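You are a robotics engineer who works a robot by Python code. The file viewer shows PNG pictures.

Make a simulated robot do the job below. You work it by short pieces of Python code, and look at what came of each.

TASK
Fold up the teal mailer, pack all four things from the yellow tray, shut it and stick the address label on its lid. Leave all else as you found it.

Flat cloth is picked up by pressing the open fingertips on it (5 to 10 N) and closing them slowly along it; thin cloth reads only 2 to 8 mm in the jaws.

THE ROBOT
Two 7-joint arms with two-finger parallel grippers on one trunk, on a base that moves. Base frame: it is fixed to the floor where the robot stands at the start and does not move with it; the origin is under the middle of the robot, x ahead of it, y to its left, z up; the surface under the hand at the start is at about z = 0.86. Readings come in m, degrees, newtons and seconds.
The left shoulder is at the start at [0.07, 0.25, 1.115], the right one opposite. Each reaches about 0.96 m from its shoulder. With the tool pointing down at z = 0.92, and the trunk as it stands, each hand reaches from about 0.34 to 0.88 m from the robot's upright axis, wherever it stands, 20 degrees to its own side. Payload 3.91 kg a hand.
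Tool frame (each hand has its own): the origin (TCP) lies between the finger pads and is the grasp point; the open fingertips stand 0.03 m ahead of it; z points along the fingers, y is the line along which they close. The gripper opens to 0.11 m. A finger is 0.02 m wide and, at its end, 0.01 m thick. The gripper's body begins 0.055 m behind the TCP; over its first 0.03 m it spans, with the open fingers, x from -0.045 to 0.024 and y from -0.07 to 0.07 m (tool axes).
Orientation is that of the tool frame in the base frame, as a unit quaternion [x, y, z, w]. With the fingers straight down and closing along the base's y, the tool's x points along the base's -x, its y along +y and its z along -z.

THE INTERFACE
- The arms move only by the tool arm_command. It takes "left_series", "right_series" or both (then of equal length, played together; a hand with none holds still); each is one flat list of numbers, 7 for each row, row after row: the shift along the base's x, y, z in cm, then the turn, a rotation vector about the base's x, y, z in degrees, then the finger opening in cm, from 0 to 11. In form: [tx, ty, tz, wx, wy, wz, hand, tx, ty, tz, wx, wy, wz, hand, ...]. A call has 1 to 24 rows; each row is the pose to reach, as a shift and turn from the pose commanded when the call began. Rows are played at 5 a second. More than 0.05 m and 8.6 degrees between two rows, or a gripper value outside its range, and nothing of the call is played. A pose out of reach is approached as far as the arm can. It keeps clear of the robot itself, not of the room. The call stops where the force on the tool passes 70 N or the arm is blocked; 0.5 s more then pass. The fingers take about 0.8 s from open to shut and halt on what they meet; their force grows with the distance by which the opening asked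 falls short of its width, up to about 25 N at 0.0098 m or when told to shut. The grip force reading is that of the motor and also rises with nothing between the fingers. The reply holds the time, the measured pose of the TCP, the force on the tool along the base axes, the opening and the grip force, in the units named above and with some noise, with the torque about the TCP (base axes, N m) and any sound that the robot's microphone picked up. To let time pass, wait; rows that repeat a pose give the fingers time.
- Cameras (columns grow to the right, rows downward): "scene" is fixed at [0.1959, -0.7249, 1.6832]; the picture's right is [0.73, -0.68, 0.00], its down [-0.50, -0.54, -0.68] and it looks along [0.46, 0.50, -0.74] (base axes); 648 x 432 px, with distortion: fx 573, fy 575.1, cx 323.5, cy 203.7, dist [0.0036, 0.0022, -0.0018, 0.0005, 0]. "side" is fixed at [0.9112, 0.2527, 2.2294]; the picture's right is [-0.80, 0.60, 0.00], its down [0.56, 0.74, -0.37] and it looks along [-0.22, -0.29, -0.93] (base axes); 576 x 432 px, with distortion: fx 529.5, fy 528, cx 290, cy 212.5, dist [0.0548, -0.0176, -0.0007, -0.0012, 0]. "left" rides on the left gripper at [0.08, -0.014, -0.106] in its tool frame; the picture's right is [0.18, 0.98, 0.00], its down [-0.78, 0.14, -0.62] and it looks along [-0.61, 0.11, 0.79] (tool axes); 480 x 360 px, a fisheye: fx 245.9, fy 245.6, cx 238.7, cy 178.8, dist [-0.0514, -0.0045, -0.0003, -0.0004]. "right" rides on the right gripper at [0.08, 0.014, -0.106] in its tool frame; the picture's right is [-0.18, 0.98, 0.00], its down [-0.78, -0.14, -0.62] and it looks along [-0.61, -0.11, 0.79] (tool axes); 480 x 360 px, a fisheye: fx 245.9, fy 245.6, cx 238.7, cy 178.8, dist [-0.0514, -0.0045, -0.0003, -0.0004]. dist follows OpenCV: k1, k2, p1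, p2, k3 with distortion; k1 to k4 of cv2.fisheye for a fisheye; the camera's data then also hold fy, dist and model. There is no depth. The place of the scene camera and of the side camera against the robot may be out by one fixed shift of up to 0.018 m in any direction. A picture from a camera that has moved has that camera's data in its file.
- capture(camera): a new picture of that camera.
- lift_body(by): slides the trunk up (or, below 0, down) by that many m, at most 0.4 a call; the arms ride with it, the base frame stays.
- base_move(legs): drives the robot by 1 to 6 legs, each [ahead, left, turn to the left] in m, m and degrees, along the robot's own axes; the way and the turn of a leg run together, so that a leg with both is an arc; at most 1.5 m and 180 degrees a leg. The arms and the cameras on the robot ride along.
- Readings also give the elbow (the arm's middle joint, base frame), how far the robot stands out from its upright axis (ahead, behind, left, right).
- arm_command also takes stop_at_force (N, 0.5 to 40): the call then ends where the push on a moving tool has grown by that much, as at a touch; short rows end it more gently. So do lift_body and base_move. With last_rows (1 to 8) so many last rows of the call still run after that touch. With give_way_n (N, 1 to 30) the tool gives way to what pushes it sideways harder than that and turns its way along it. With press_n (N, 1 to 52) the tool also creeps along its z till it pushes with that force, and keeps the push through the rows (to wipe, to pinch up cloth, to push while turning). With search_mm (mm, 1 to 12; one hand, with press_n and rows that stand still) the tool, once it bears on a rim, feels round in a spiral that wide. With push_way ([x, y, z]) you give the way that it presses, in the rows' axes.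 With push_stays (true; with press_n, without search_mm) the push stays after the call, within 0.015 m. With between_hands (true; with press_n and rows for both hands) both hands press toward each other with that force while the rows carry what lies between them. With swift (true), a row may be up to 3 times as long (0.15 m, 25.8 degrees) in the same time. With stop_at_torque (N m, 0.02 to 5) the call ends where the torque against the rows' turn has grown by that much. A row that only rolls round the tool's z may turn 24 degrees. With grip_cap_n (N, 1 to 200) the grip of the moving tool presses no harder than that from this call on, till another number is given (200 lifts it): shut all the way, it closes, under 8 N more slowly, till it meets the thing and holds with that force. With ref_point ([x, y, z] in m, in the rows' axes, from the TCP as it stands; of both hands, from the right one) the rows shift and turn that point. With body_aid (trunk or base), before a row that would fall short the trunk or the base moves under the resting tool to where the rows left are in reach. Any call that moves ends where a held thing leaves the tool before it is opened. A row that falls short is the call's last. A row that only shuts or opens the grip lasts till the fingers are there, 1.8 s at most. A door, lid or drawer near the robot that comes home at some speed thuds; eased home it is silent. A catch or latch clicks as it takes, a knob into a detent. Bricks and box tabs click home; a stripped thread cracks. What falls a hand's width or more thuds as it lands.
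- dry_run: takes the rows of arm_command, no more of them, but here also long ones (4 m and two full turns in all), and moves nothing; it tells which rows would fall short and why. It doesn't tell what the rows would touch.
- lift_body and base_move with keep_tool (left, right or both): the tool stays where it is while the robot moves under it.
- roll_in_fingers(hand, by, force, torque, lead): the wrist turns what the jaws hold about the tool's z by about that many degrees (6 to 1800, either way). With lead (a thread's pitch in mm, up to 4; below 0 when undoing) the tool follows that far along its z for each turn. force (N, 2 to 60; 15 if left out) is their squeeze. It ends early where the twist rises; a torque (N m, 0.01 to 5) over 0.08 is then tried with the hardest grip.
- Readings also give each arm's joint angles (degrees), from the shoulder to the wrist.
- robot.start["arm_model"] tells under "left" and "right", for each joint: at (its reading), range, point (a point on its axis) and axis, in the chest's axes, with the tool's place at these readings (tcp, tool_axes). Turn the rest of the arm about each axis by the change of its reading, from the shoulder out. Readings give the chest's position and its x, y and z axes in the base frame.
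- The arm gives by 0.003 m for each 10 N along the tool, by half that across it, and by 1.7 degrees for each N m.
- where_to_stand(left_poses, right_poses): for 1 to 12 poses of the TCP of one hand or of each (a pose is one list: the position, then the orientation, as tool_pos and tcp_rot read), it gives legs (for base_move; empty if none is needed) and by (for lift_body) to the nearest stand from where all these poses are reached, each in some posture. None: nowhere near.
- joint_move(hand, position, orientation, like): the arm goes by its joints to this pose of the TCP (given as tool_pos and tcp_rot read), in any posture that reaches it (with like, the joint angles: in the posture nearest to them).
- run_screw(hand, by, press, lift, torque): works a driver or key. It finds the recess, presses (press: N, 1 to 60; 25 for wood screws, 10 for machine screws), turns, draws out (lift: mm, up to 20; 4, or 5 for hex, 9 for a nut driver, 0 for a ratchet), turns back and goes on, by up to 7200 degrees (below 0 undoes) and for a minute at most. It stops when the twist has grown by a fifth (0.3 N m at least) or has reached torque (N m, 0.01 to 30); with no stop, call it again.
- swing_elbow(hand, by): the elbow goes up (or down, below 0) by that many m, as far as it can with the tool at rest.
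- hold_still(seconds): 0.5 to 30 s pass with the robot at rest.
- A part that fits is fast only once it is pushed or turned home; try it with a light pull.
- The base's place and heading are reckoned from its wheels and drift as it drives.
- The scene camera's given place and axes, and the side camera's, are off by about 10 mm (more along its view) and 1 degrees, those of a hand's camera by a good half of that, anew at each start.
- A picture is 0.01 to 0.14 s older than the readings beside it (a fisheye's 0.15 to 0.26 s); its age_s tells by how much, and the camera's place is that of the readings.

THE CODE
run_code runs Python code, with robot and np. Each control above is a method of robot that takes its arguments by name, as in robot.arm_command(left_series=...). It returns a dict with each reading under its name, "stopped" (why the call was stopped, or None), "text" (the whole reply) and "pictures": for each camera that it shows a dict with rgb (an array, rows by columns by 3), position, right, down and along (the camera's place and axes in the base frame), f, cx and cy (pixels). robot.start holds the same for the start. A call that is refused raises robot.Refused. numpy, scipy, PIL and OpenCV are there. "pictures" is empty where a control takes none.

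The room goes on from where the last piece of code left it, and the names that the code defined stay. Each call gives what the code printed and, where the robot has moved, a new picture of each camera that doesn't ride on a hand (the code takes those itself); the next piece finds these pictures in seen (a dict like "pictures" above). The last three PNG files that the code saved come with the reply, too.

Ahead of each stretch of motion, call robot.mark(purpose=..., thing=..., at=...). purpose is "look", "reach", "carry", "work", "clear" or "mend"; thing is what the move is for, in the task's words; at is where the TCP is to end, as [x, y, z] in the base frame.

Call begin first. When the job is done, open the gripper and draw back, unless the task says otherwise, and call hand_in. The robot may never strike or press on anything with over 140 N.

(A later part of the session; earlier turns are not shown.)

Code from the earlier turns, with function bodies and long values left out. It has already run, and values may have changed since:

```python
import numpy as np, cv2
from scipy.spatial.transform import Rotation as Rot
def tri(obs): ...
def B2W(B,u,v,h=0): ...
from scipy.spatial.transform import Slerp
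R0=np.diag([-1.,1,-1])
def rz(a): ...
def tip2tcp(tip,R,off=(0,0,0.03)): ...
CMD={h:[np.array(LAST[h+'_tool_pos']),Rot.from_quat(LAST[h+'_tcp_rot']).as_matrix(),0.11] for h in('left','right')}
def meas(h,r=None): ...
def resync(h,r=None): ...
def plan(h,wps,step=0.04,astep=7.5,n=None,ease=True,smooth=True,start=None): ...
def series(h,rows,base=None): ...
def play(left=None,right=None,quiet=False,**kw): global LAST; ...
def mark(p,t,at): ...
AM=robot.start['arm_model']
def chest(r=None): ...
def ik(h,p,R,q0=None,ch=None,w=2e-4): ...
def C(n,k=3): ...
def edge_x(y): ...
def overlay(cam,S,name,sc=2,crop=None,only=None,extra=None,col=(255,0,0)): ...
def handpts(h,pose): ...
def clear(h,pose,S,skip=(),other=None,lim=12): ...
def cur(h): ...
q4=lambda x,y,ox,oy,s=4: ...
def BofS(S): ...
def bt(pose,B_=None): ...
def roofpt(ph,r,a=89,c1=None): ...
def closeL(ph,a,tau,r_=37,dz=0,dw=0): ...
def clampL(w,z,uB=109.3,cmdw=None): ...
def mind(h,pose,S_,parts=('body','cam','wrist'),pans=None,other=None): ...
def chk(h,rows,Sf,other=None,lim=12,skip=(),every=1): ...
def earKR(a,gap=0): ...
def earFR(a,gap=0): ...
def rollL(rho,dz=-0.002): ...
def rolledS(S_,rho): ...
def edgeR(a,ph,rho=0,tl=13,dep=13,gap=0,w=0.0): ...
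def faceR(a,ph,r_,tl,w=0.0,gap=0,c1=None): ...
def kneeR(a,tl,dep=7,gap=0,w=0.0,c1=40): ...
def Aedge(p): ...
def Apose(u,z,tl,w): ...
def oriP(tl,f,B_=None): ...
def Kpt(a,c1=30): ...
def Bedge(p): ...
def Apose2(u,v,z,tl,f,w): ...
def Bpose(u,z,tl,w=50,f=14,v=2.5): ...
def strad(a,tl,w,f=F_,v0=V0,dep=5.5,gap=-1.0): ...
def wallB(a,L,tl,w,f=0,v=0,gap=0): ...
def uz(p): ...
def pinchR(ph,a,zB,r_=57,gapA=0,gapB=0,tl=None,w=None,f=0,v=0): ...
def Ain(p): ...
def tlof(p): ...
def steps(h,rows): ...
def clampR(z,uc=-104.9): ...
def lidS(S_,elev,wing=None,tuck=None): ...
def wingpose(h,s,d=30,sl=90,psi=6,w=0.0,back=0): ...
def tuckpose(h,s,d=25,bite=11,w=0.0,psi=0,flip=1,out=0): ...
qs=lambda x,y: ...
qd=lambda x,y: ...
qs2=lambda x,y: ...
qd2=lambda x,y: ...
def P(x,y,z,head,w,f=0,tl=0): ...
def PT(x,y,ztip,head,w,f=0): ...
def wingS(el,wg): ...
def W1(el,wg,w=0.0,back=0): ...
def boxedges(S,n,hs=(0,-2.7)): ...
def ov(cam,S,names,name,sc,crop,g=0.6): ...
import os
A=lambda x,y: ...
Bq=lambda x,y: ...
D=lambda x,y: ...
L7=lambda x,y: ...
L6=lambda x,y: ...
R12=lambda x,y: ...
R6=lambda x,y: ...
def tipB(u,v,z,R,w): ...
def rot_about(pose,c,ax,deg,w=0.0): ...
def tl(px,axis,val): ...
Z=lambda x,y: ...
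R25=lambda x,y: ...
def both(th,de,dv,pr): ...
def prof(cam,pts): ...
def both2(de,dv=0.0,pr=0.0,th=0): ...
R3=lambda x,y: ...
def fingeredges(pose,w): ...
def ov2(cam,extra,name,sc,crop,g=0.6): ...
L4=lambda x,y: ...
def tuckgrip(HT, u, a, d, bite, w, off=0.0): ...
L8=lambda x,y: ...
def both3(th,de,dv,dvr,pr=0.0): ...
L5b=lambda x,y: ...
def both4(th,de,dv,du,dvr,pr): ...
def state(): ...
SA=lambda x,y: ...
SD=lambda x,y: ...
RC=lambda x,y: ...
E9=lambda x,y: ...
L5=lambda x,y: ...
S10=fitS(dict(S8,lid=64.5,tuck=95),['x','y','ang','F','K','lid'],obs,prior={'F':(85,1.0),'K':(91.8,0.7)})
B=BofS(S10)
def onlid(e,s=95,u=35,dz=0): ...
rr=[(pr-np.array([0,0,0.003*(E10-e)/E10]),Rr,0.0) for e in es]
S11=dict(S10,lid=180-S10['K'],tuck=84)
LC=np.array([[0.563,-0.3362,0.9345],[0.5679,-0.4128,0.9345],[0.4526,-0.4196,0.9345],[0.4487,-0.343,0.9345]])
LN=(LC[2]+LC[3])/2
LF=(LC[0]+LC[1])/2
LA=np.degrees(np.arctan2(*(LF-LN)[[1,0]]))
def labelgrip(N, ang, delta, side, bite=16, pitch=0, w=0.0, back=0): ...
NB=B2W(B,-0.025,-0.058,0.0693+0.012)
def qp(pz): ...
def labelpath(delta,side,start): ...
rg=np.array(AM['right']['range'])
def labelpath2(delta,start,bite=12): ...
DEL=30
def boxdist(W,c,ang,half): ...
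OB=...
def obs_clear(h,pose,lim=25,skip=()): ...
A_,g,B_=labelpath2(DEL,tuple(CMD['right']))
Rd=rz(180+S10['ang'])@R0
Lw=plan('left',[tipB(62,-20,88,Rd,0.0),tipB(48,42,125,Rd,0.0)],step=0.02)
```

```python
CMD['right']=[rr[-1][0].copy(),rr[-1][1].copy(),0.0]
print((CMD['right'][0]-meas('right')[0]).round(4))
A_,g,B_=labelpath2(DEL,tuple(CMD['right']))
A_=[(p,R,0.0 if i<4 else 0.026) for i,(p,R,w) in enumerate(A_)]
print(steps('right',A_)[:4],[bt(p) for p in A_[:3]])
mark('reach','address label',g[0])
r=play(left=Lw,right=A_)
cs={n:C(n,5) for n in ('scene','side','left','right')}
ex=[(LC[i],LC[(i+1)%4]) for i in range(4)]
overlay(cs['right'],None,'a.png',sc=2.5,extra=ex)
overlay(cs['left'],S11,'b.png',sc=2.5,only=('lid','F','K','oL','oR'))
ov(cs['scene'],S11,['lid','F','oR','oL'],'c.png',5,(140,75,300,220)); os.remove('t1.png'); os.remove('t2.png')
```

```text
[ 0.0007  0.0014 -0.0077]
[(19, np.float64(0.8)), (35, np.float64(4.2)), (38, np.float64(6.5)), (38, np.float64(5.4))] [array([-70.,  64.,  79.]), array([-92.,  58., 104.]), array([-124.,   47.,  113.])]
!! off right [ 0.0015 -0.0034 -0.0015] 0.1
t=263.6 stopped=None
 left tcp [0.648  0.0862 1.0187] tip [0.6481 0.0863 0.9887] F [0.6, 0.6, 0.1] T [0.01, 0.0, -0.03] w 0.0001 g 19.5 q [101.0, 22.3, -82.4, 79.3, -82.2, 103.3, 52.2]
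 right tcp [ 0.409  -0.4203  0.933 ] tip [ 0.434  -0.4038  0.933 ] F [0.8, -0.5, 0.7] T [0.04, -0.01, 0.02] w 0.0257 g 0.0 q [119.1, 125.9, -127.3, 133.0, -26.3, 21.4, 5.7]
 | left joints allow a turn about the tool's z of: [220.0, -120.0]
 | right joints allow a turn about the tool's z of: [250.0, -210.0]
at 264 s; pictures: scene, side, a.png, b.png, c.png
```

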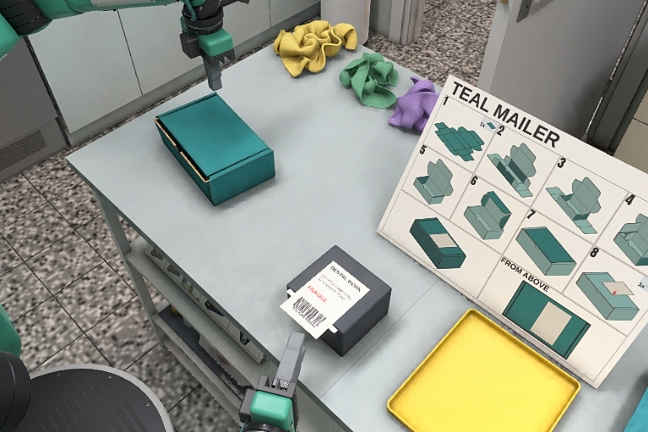

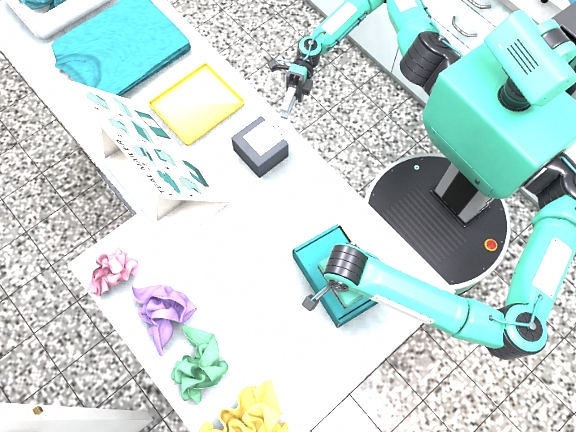

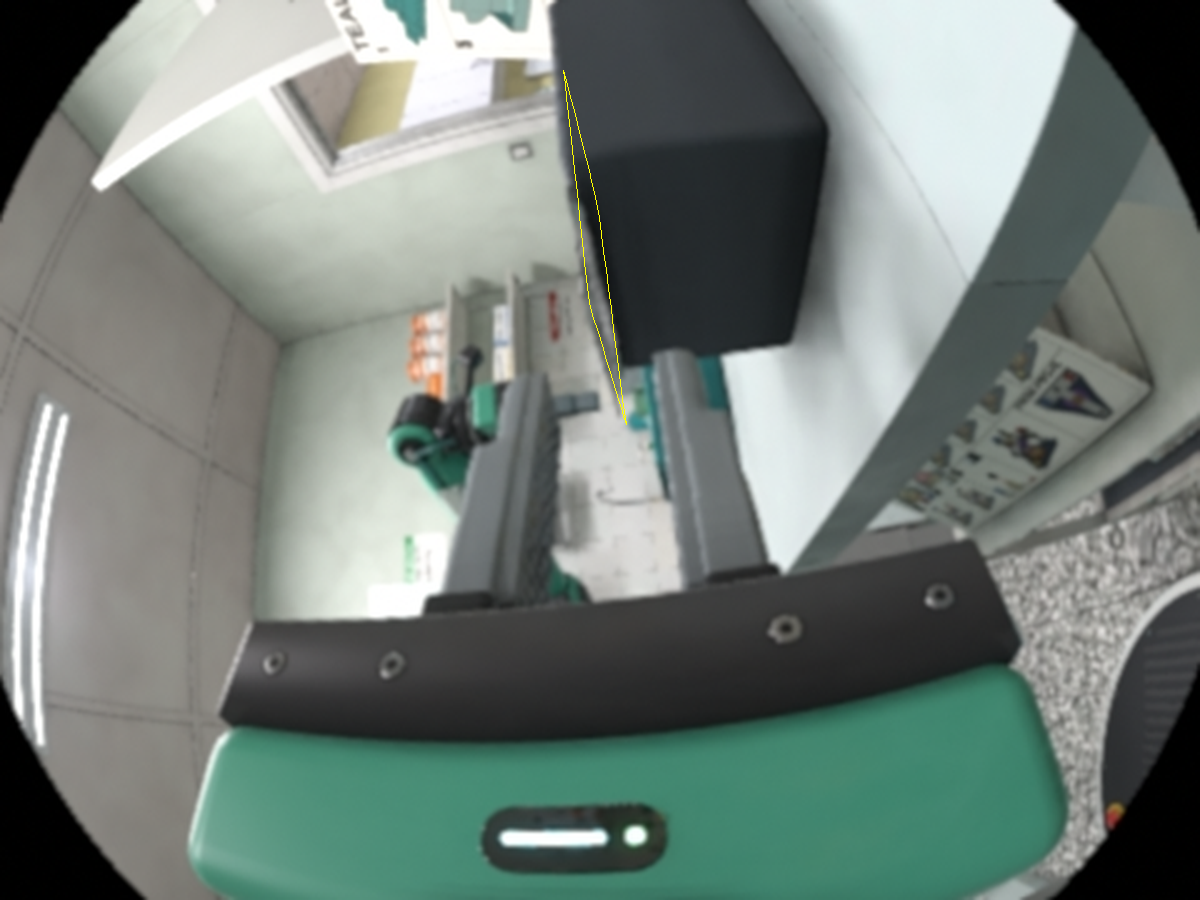

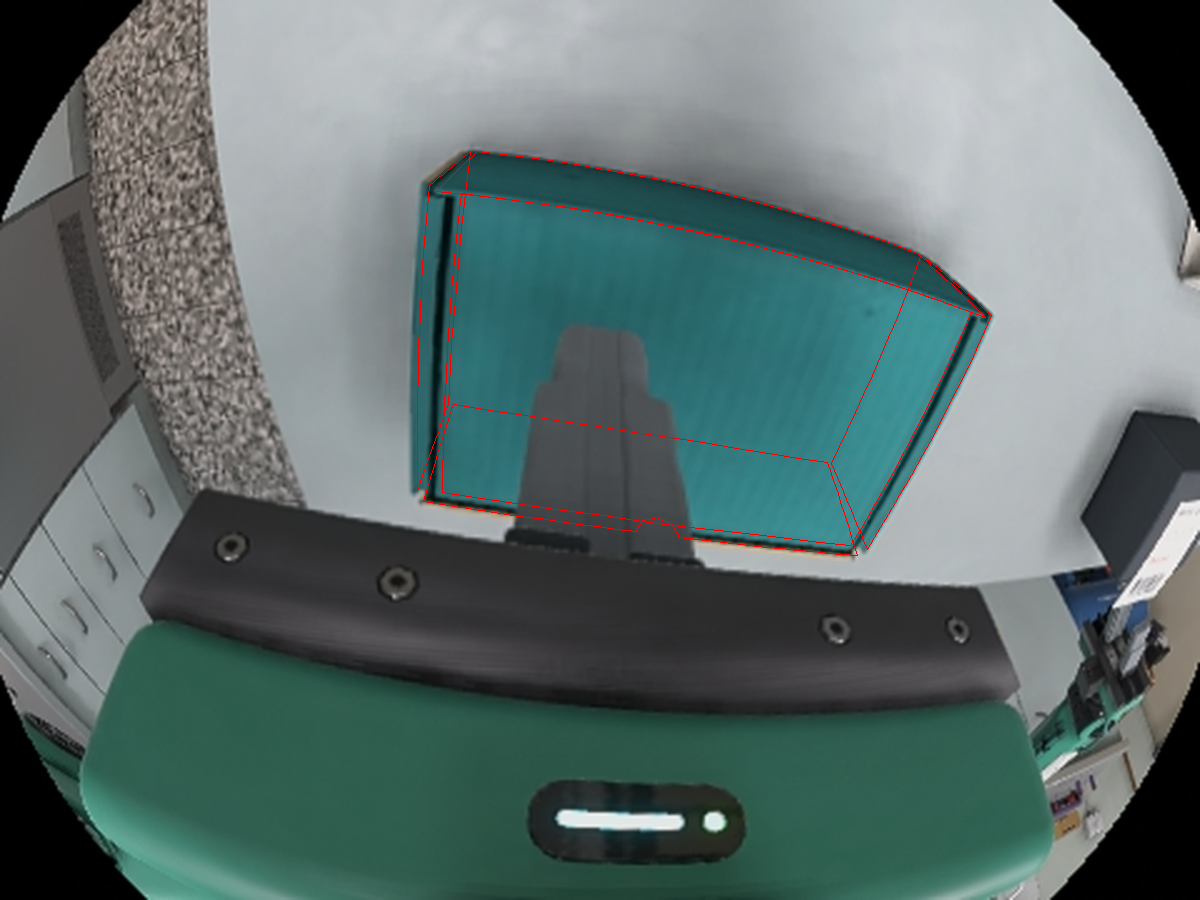

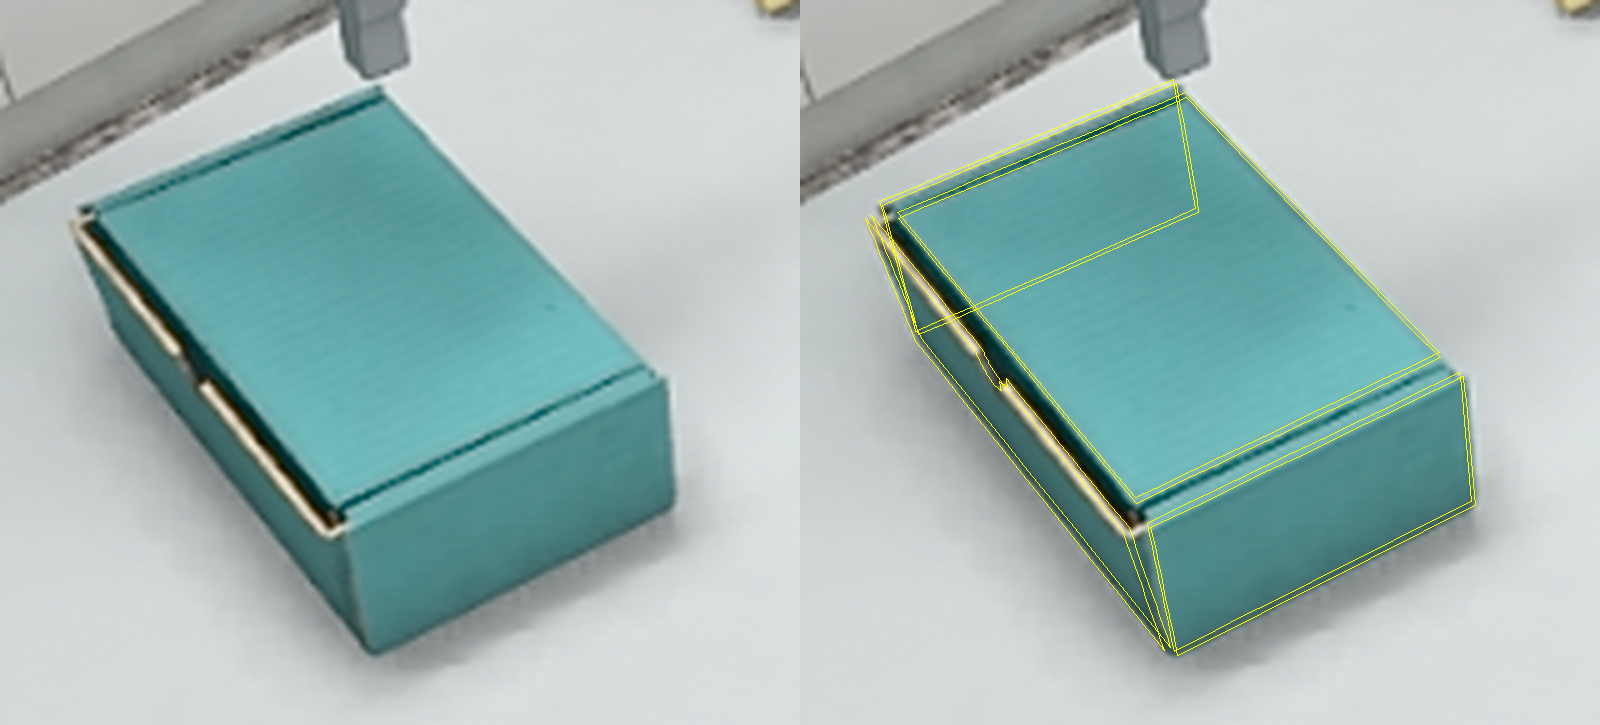

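```python
rt_=C('right',8); sc_=cs['scene']
pr_,Rr_=meas('right')
ov2(rt_,ex+fingeredges((pr_,Rr_),0.0257),'a.png',7,(195,55,300,185),g=0.8)
ov2(sc_,ex+fingeredges((pr_,Rr_),0.0257),'b.png',8,(265,280,355,385),g=1.0)
```

```text
at 264 s; pictures: a.png, b.png
```

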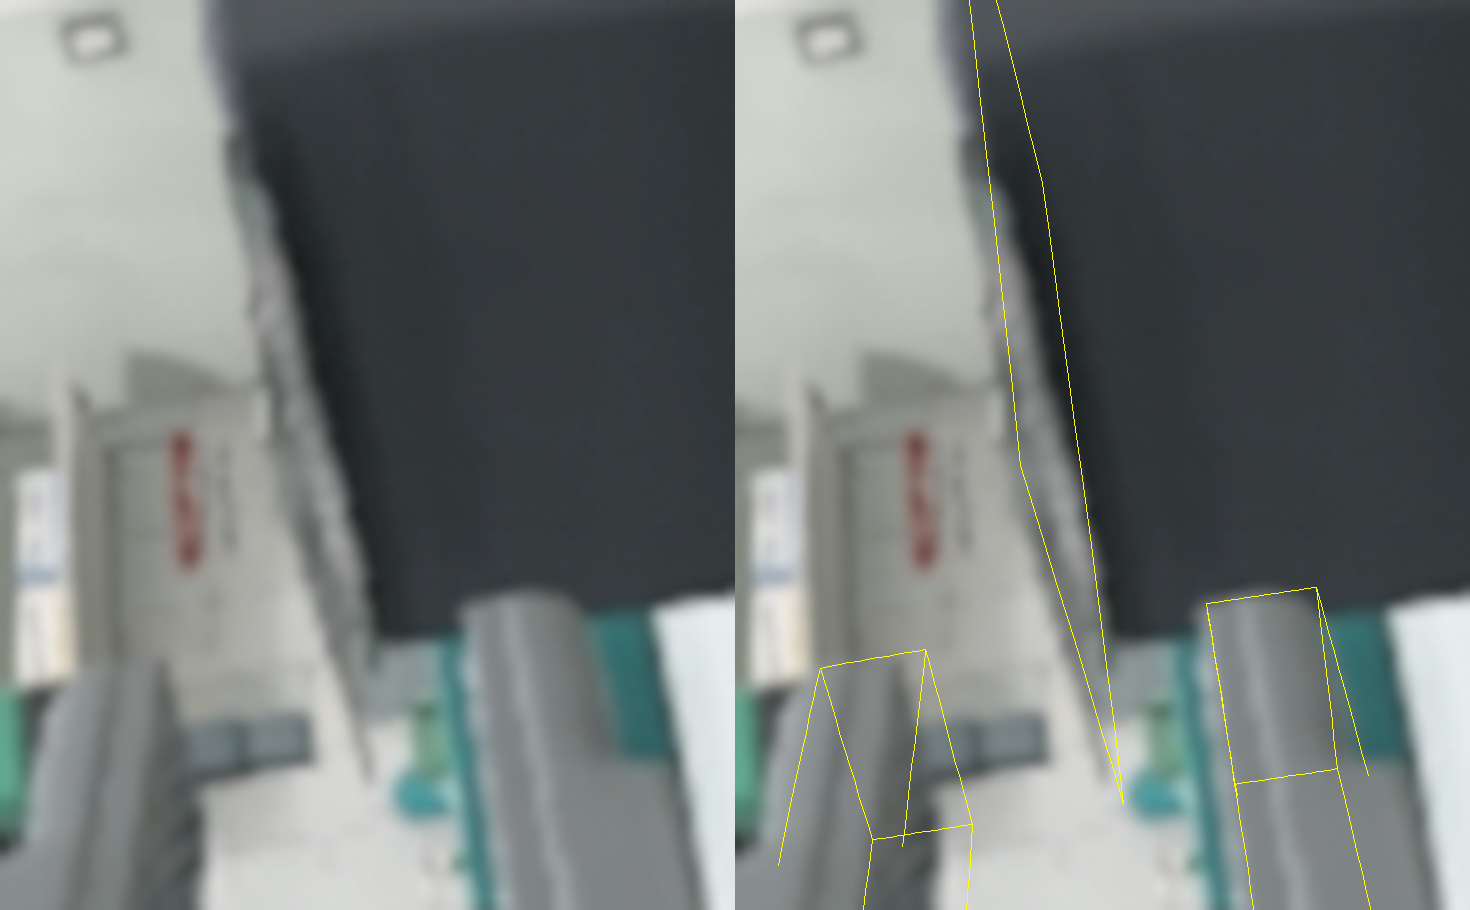

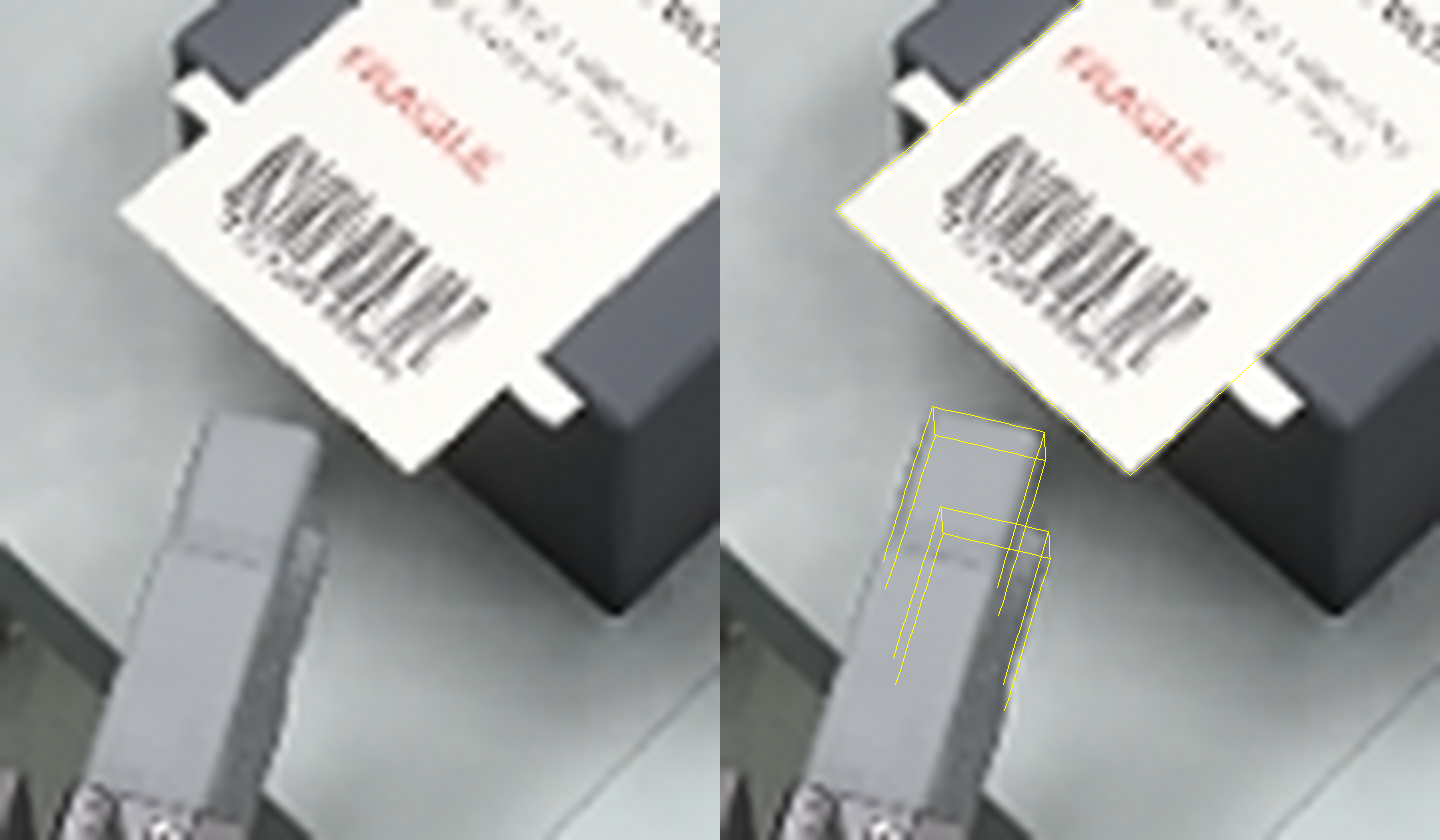

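```python
resync('right')
g=labelgrip(LN+[0,0,0.0003],LA,DEL,-1,bite=12.5,w=0.026)
rows=plan('right',[g],step=0.018); rows[-1]=(g[0],g[1],0.026)
r=play(right=rows)
e=meas('right')[0]-g[0]; print('err',(e*1000).round(1))
resync('right')
corr_=np.array([0,0,-e[2]]) if abs(e[2])>0.001 else np.zeros(3)
p,R,_=CMD['right']
r=play(right=[(p+corr_,R,0.0),(p+corr_,R,0.0)])
rt_=C('right',6); sc_=C('scene',5); pr_,Rr_=meas('right')
ov2(rt_,ex,'a.png',6,(185,45,300,205),g=0.8)
ov2(sc_,ex,'b.png',6,(265,240,385,385),g=1.0)
```

```text
t=264.9 stopped=None
 left tcp [0.6479 0.086  1.0187] tip [0.648  0.0861 0.9887] F [-0.9, 0.2, -0.6] T [0.0, -0.01, 0.0] w 0.0001 g 19.4 q [101.0, 22.3, -82.4, 79.4, -82.2, 103.3, 52.2]
 right tcp [ 0.4368 -0.3961  0.9346] tip [ 0.4618 -0.3796  0.9346] F [-1.2, 0.9, 0.5] T [-0.03, 0.03, 0.0] w 0.0257 g 0.0 q [122.8, 119.7, -132.7, 133.5, -25.6, 14.0, 5.1]
 | right joints allow a turn about the tool's z of: [250.0, -220.0]
err [-1.3  1.  -0.2]
t=265.6 stopped=None
 left tcp [0.6481 0.0859 1.0189] tip [0.6482 0.086  0.9889] F [-0.3, -0.5, 0.5] T [0.0, 0.02, -0.01] w 0.0001 g 19.4 q [101.0, 22.3, -82.4, 79.3, -82.2, 103.3, 52.2]
 right tcp [ 0.4392 -0.3951  0.9357] tip [ 0.4642 -0.3786  0.9358] F [0.9, 1.0, 2.0] T [0.06, -0.16, -0.25] w 0.0003 g 25.1 q [123.3, 119.8, -133.1, 133.4, -25.4, 14.1, 4.9]
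 | right joints allow a turn about the tool's z of: [250.0, -220.0]
at 266 s; pictures: scene, side, a.png, b.png
```

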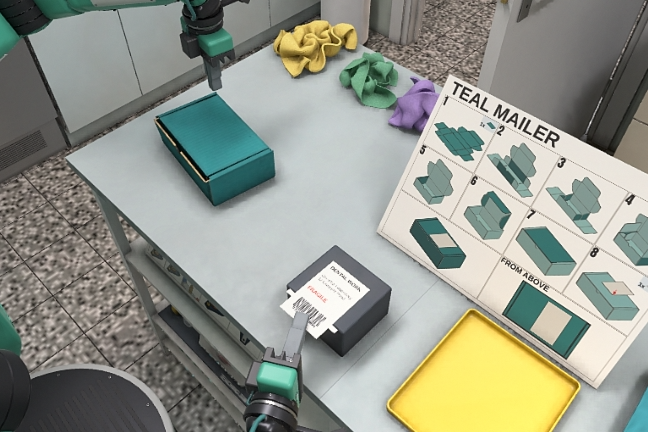

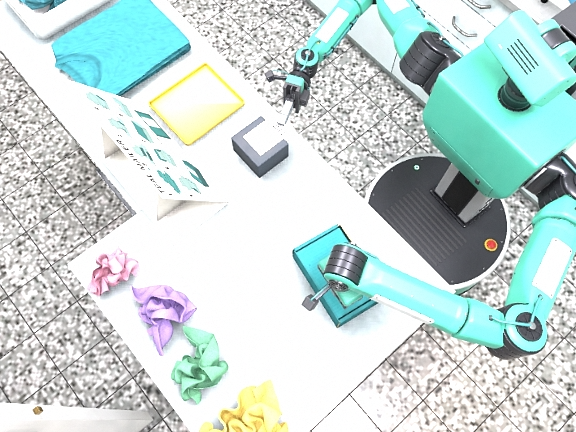

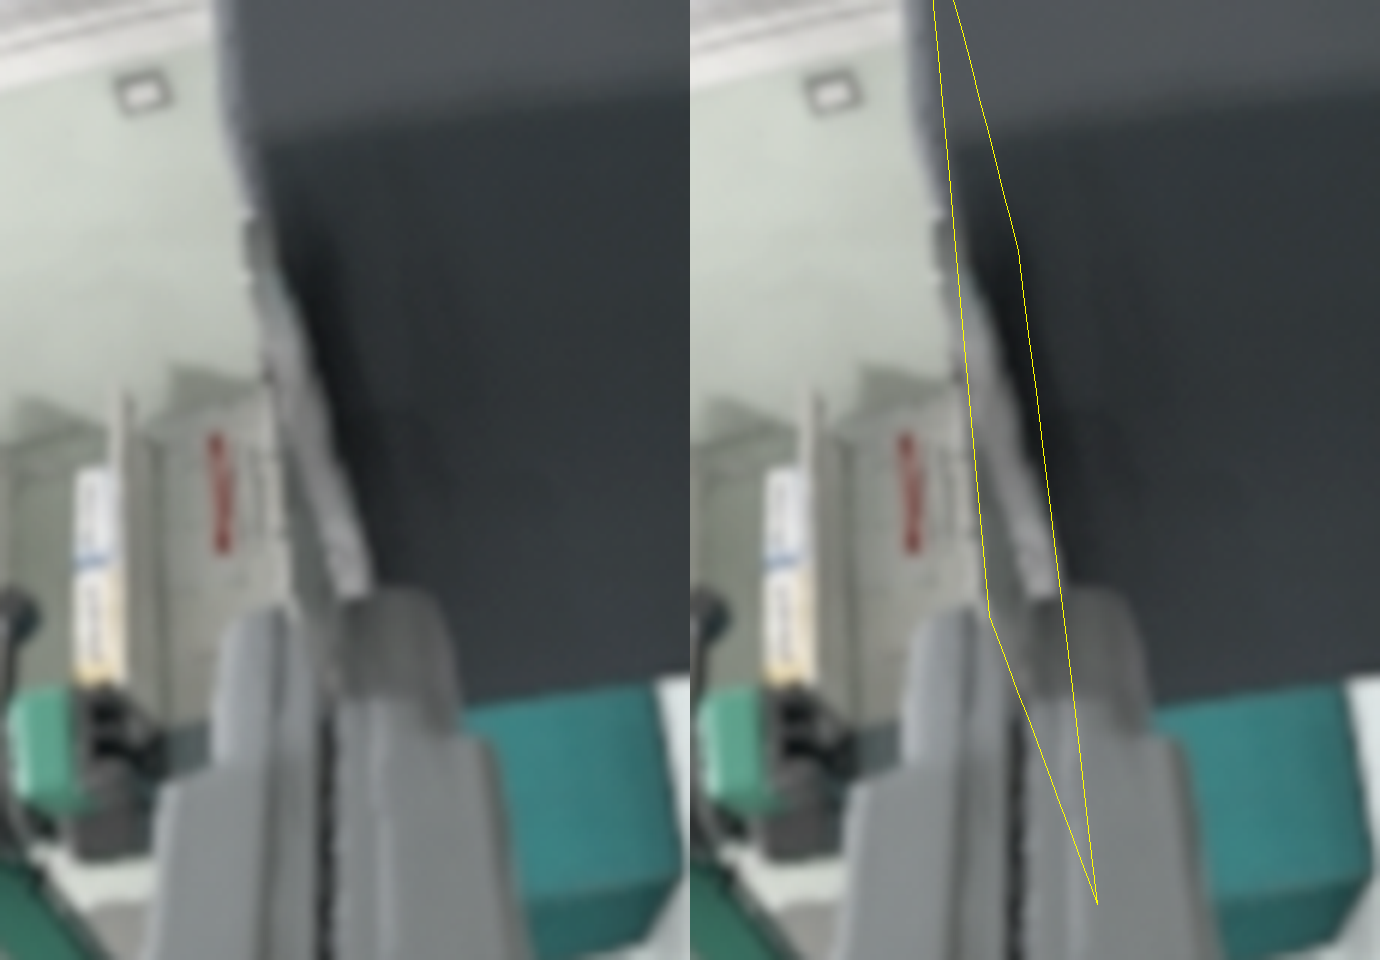

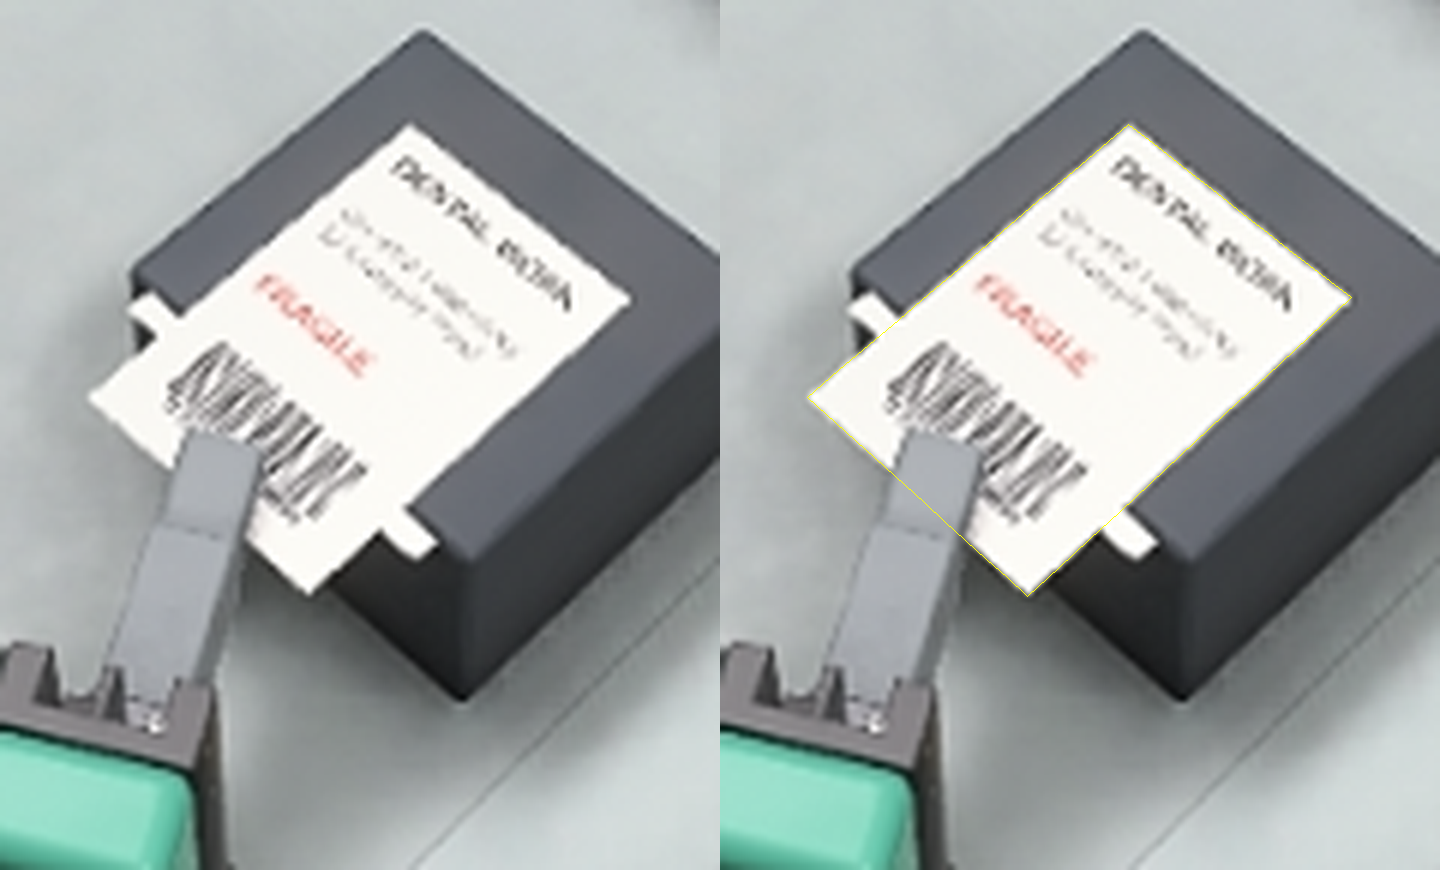

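```python
GR=meas('right'); LCt=(LC+[0,0,0.0008]-GR[0])@GR[1]   # label corners in the tool frame
p,R,_=CMD['right']; ax=rz(LA)@np.array([1.,0,0])
rows=[(p-ax*b+np.array([0,0,h]),R,0.0) for b,h in ((0.003,0.002),(0.007,0.005),(0.010,0.010),(0.012,0.016))]
mark('work','address label: peel it off the dispenser',rows[-1][0])
r=play(right=rows,stop_at_force=12)
def labedges():
    p,R=meas('right'); W=LCt@R.T+p; return [(W[i],W[(i+1)%4]) for i in range(4)]
rt_=C('right',6); sc_=C('scene',5)
ov2(rt_,labedges(),'a.png',4,(150,0,320,205),g=0.8)
ov2(sc_,labedges(),'b.png',6,(265,240,385,385),g=1.0)
```

```text
t=267.0 stopped=None
 left tcp [0.6481 0.0858 1.0189] tip [0.6482 0.0859 0.9889] F [-0.3, -0.3, -0.7] T [0.03, 0.0, -0.02] w 0.0001 g 19.7 q [101.0, 22.3, -82.4, 79.3, -82.2, 103.3, 52.2]
 right tcp [ 0.4263 -0.3963  0.9522] tip [ 0.4513 -0.3797  0.9522] F [0.6, -0.8, -0.3] T [0.04, 0.03, 0.0] w 0.0002 g 24.7 q [118.0, 120.5, -126.2, 135.5, -25.4, 14.4, 7.7]
 | right joints allow a turn about the tool's z of: [250.0, -220.0]
at 267 s; pictures: scene, side, a.png, b.png
```

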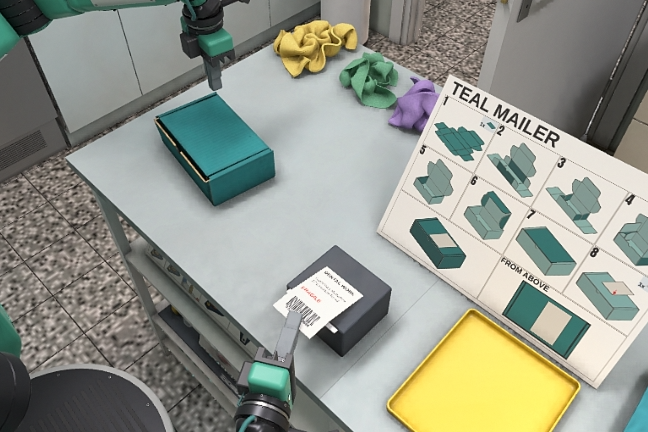

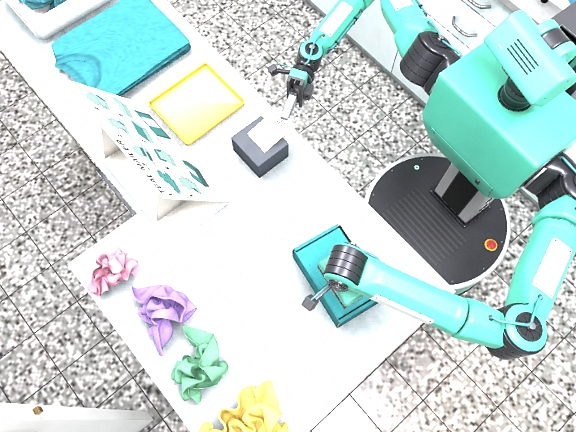

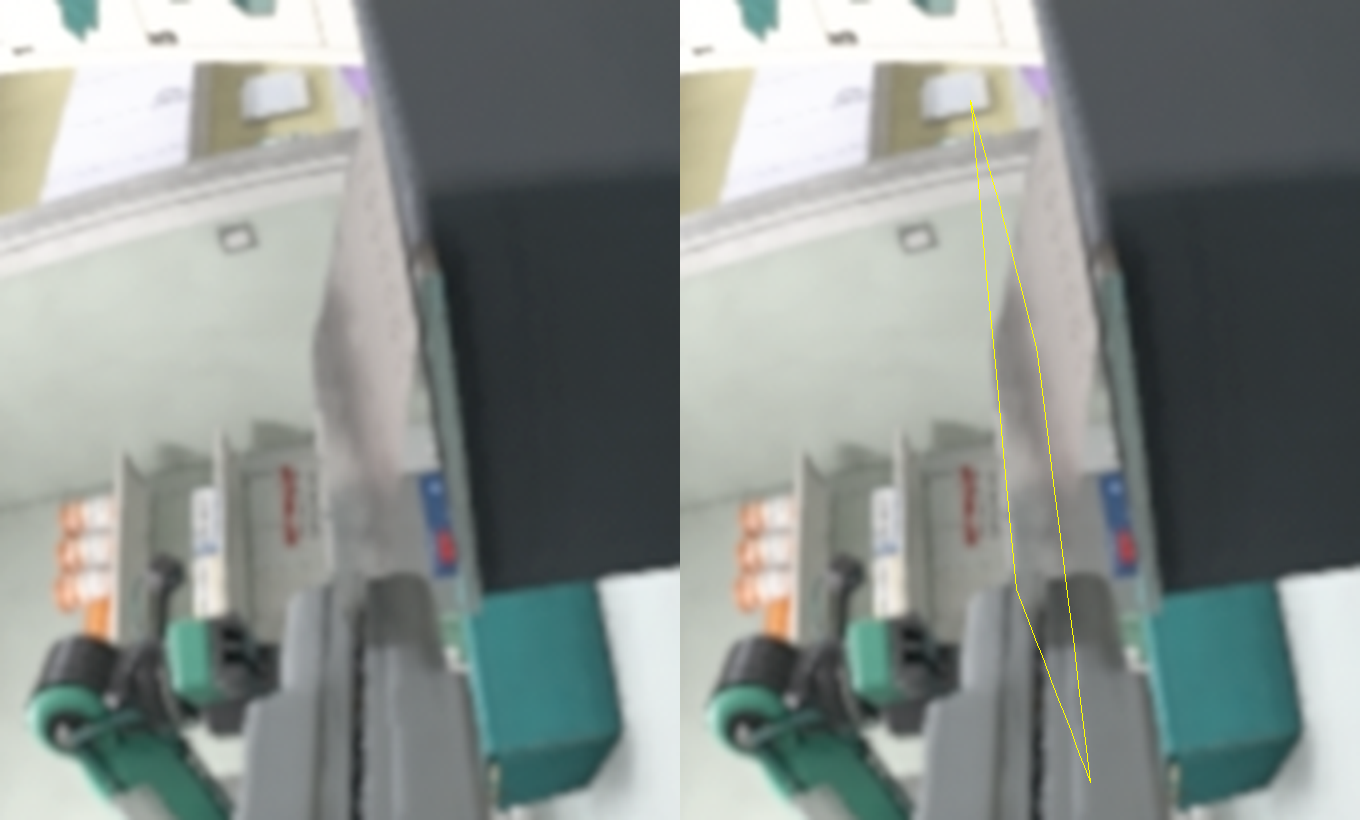

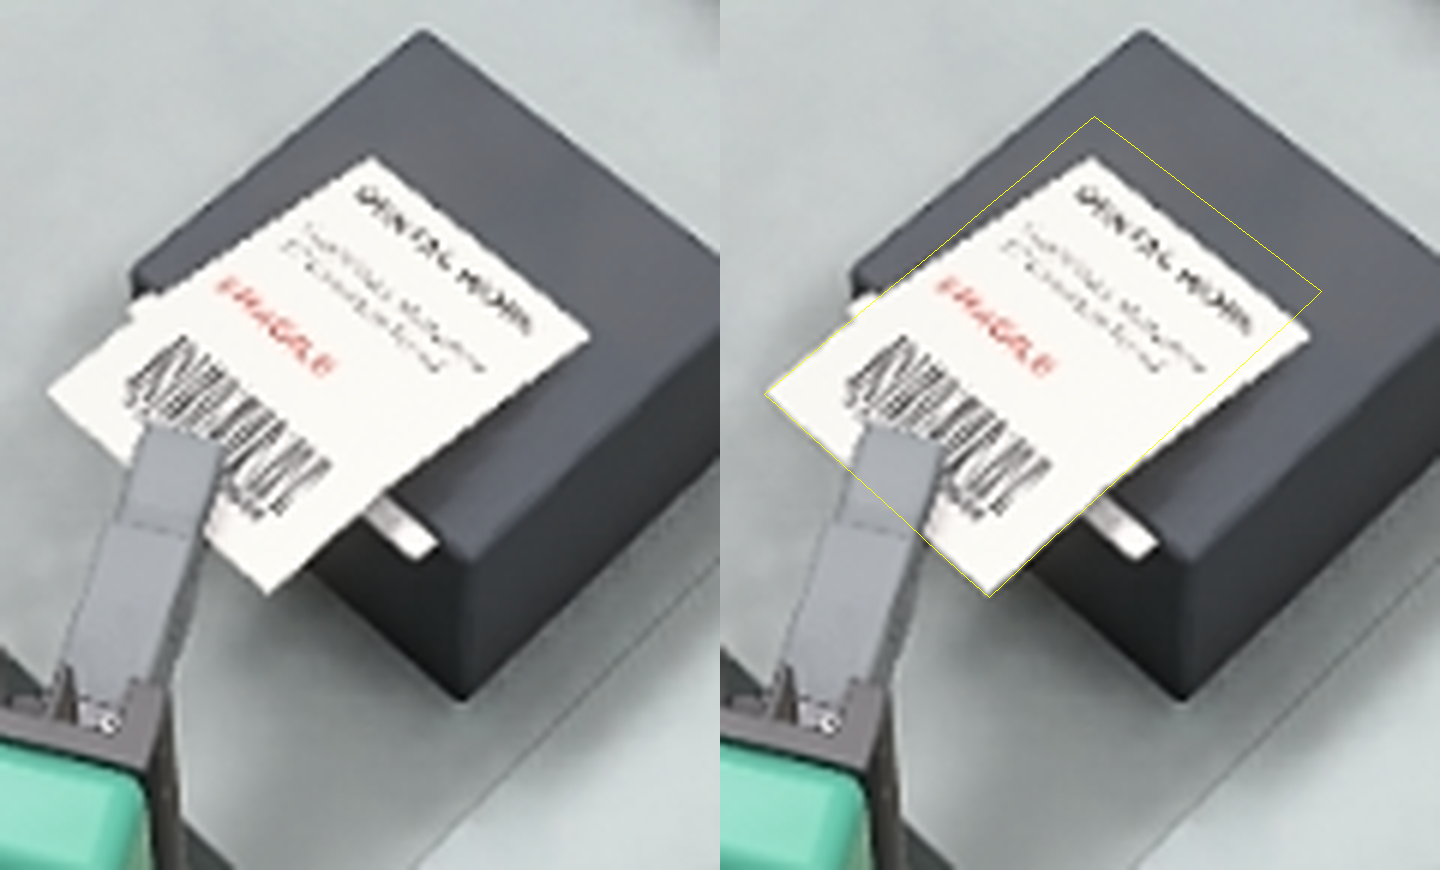

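```python
lg=lambda N,a,p=0,w=0.0,back=0:labelgrip(np.array(N,float),a,DEL,-1,bite=13.5,pitch=p,w=w,back=back)
print((lg(LN+[0,0.0018,0.0012],LA)[0]-GR[0]).round(4))
resync('right'); CMD['right'][2]=0.0
rows=plan('right',[lg([0.44,-0.379,0.985],LA),lg([0.458,-0.355,1.02],LA-0.5)],step=0.025)
mark('carry','address label',lg(NB,S10['ang'],6)[0])
r=play(right=rows)
rt_=C('right',6); sc_=C('scene',5); sd_=C('side',5)
ov2(rt_,labedges(),'a.png',3,(150,0,390,205),g=0.8)
ov2(sc_,labedges(),'b.png',5,(240,190,385,345),g=1.0)
```

```text
[-0.0001 -0.0001  0.    ]
t=268.5 stopped=None
 left tcp [0.6466 0.0853 1.0175] tip [0.6467 0.0854 0.9875] F [0.1, 0.1, -0.3] T [-0.01, -0.01, -0.01] w 0.0001 g 20.0 q [101.0, 22.3, -82.3, 79.3, -82.2, 103.3, 52.2]
 right tcp [ 0.4446 -0.3693  1.0193] tip [ 0.4699 -0.3532  1.0194] F [-0.1, -0.2, 0.0] T [0.01, 0.0, 0.0] w 0.0002 g 24.9 q [103.7, 111.3, -106.1, 139.3, -23.9, 4.1, 18.4]
 | right joints allow a turn about the tool's z of: [250.0, -240.0]
at 269 s; pictures: scene, side, a.png, b.png
```

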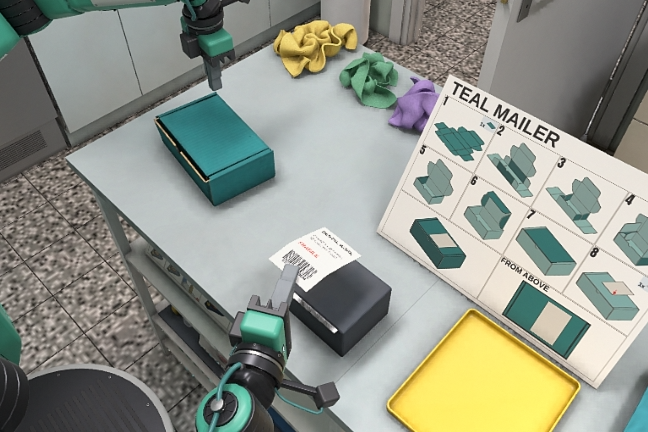

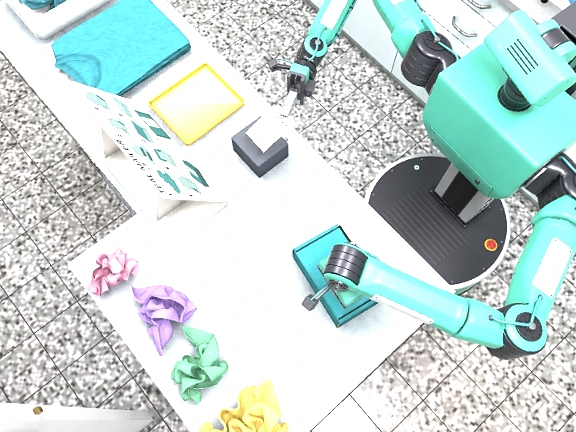

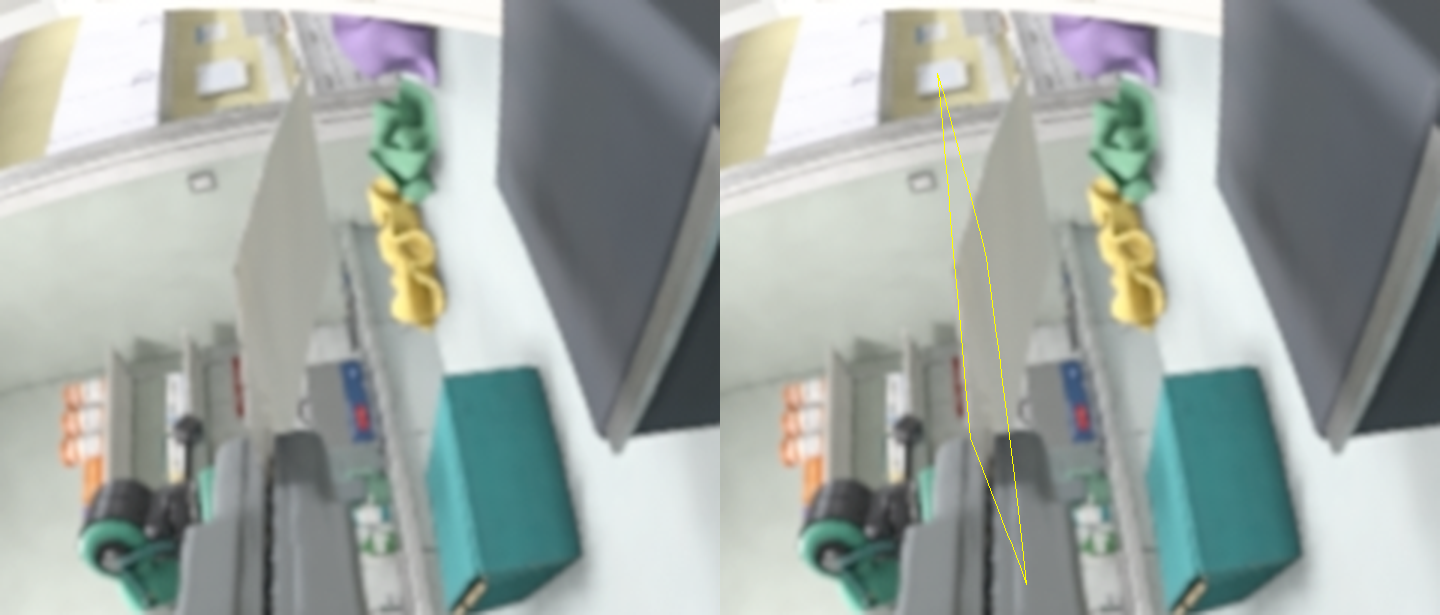

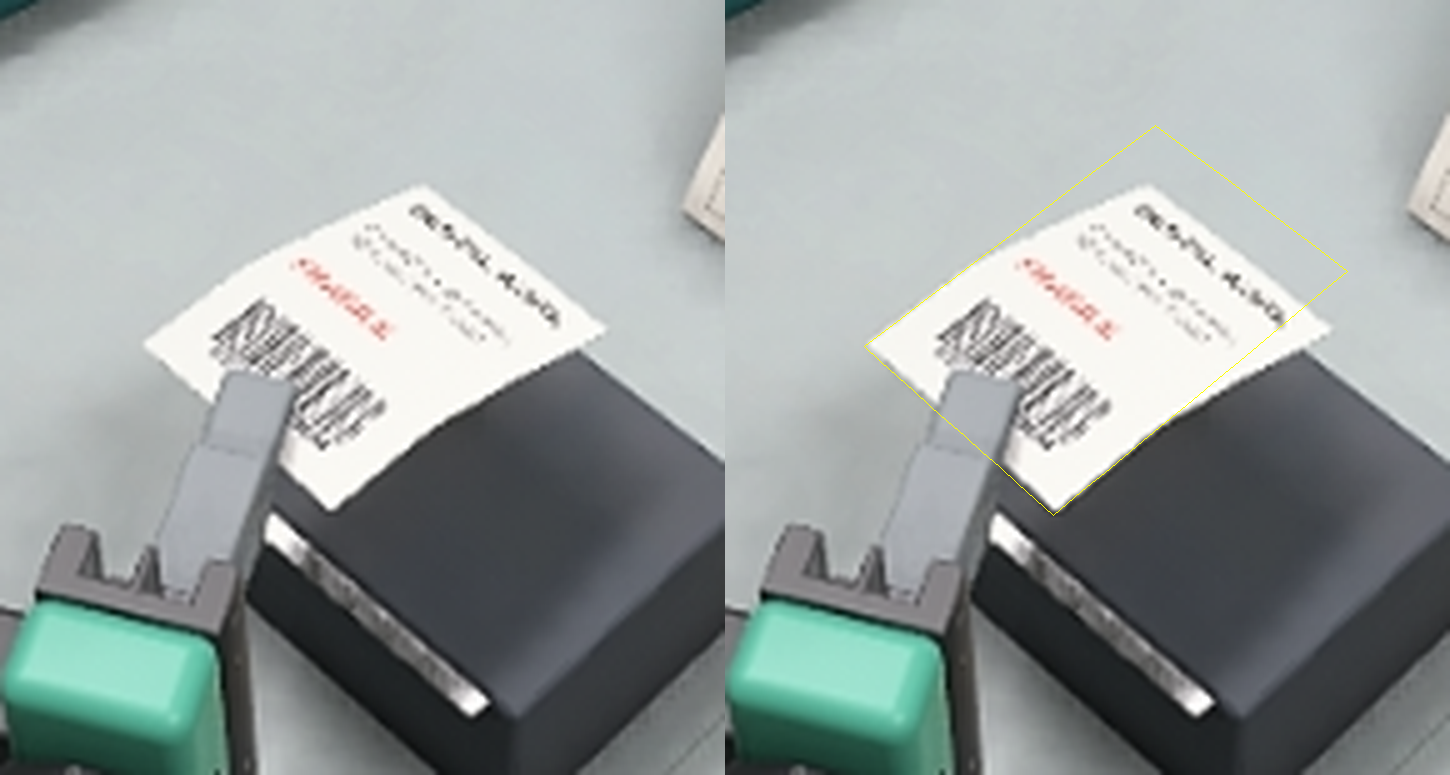

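```python
p_,R_=meas('right')
for n,a,b in (('FR',(607,328),(303,78)),('FL',(422,183),(337,250))):
    P_,res=tri([(sc_,np.array(q4(*a,240,190,5))),(rt_,np.array(q4(*b,150,0,3)))]); print(n,(P_-lg([0.458,-0.355,1.02],LA-0.5)[0]).round(4),np.round(res,4),'z',P_[2].round(4))
Hh=cv2.getPerspectiveTransform(np.float32([(615,440),(882,620),(785,757),(530,577)]),np.float32([(110,69),(-110,69),(-110,-69),(110,-69)]))
print(cv2.perspectiveTransform(np.float32([[(715,525),(808,587),(730,703),(640,640)]]),Hh).round(0))
ZL=0.0693; UC=-0.025
NH=B2W(B,UC,-0.057,ZL+0.040)
resync('right'); CMD['right'][2]=0.0
rows=plan('right',[lg([0.533,-0.2,1.022],LA-3),lg([0.541,-0.05,1.0],S10['ang']+1),lg(NH,S10['ang'])],step=0.04)
for i,p in enumerate(rows): print(i,(p[0]+p[1][:,2]*0.03).round(3),obs_clear('right',p,skip=('label',)),clear('right',p,S11,other=cur('left'),lim=15))
t=robot.dry_run(right_series=series('right',rows))['text']; print(t)
if t.startswith('every row'):
    r=play(right=rows)
    cs={n:C(n,5) for n in ('scene','side','left','right')}
    TG=B2W(B,np.array([0.0383,-0.0383,-0.0383,0.0383])+UC,np.array([0.057,0.057,-0.058,-0.058]),ZL); tg=[(TG[i],TG[(i+1)%4]) for i in range(4)]
    ov2(cs['scene'],labedges()+tg,'b.png',5,(140,70,290,220),g=1.0)
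    overlay(cs['left'],S11,'a.png',sc=2.5,only=('lid',),extra=tg)
    overlay(cs['right'],S11,'c.png',sc=2.5,only=('lid','F'),extra=tg)
```

```text
FR [ 0.1206 -0.0176 -0.023 ] [0.0017 0.0017] z 0.997
FL [ 0.1198  0.0572 -0.0245] [0.0006 0.0006] z 0.9955
[[[ 19.  57.]
  [-57.  58.]
  [-58. -58.]
  [ 19. -59.]]]
0 [ 0.481 -0.339  1.02 ] [] []
1 [ 0.502 -0.309  1.021] [] []
2 [ 0.521 -0.277  1.022] ['body/bar 22'] []
3 [ 0.537 -0.243  1.022] ['body/disp 23'] []
4 [ 0.546 -0.208  1.022] [] []
5 [ 0.549 -0.172  1.021] [] []
6 [ 0.551 -0.136  1.017] [] []
7 [ 0.553 -0.1    1.01 ] [] []
8 [ 0.554 -0.064  1.003] [] []
9 [ 0.554 -0.029  0.994] [] []
10 [0.554 0.005 0.98 ] [] []
11 [0.554 0.022 0.972] [] []
every row is in reach
!! off right [ 0.0026 -0.001  -0.0015] 0.5
t=272.0 stopped=None
 left tcp [0.6483 0.0881 1.0186] tip [0.6484 0.0882 0.9886] F [0.5, 0.7, -0.1] T [0.03, 0.0, -0.02] w 0.0001 g 19.7 q [101.2, 22.3, -82.3, 79.5, -82.1, 103.5, 52.4]
 right tcp [0.5291 0.0088 0.971 ] tip [0.5564 0.0211 0.9709] F [0.1, -0.6, -0.6] T [-0.05, -0.01, 0.0] w 0.0002 g 24.9 q [80.8, 30.0, -95.0, 133.5, -12.7, -79.8, 1.2]
 | right joints allow a turn about the tool's z of: [220.0, -240.0]
at 272 s; pictures: scene, side, b.png, a.png, c.png
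```

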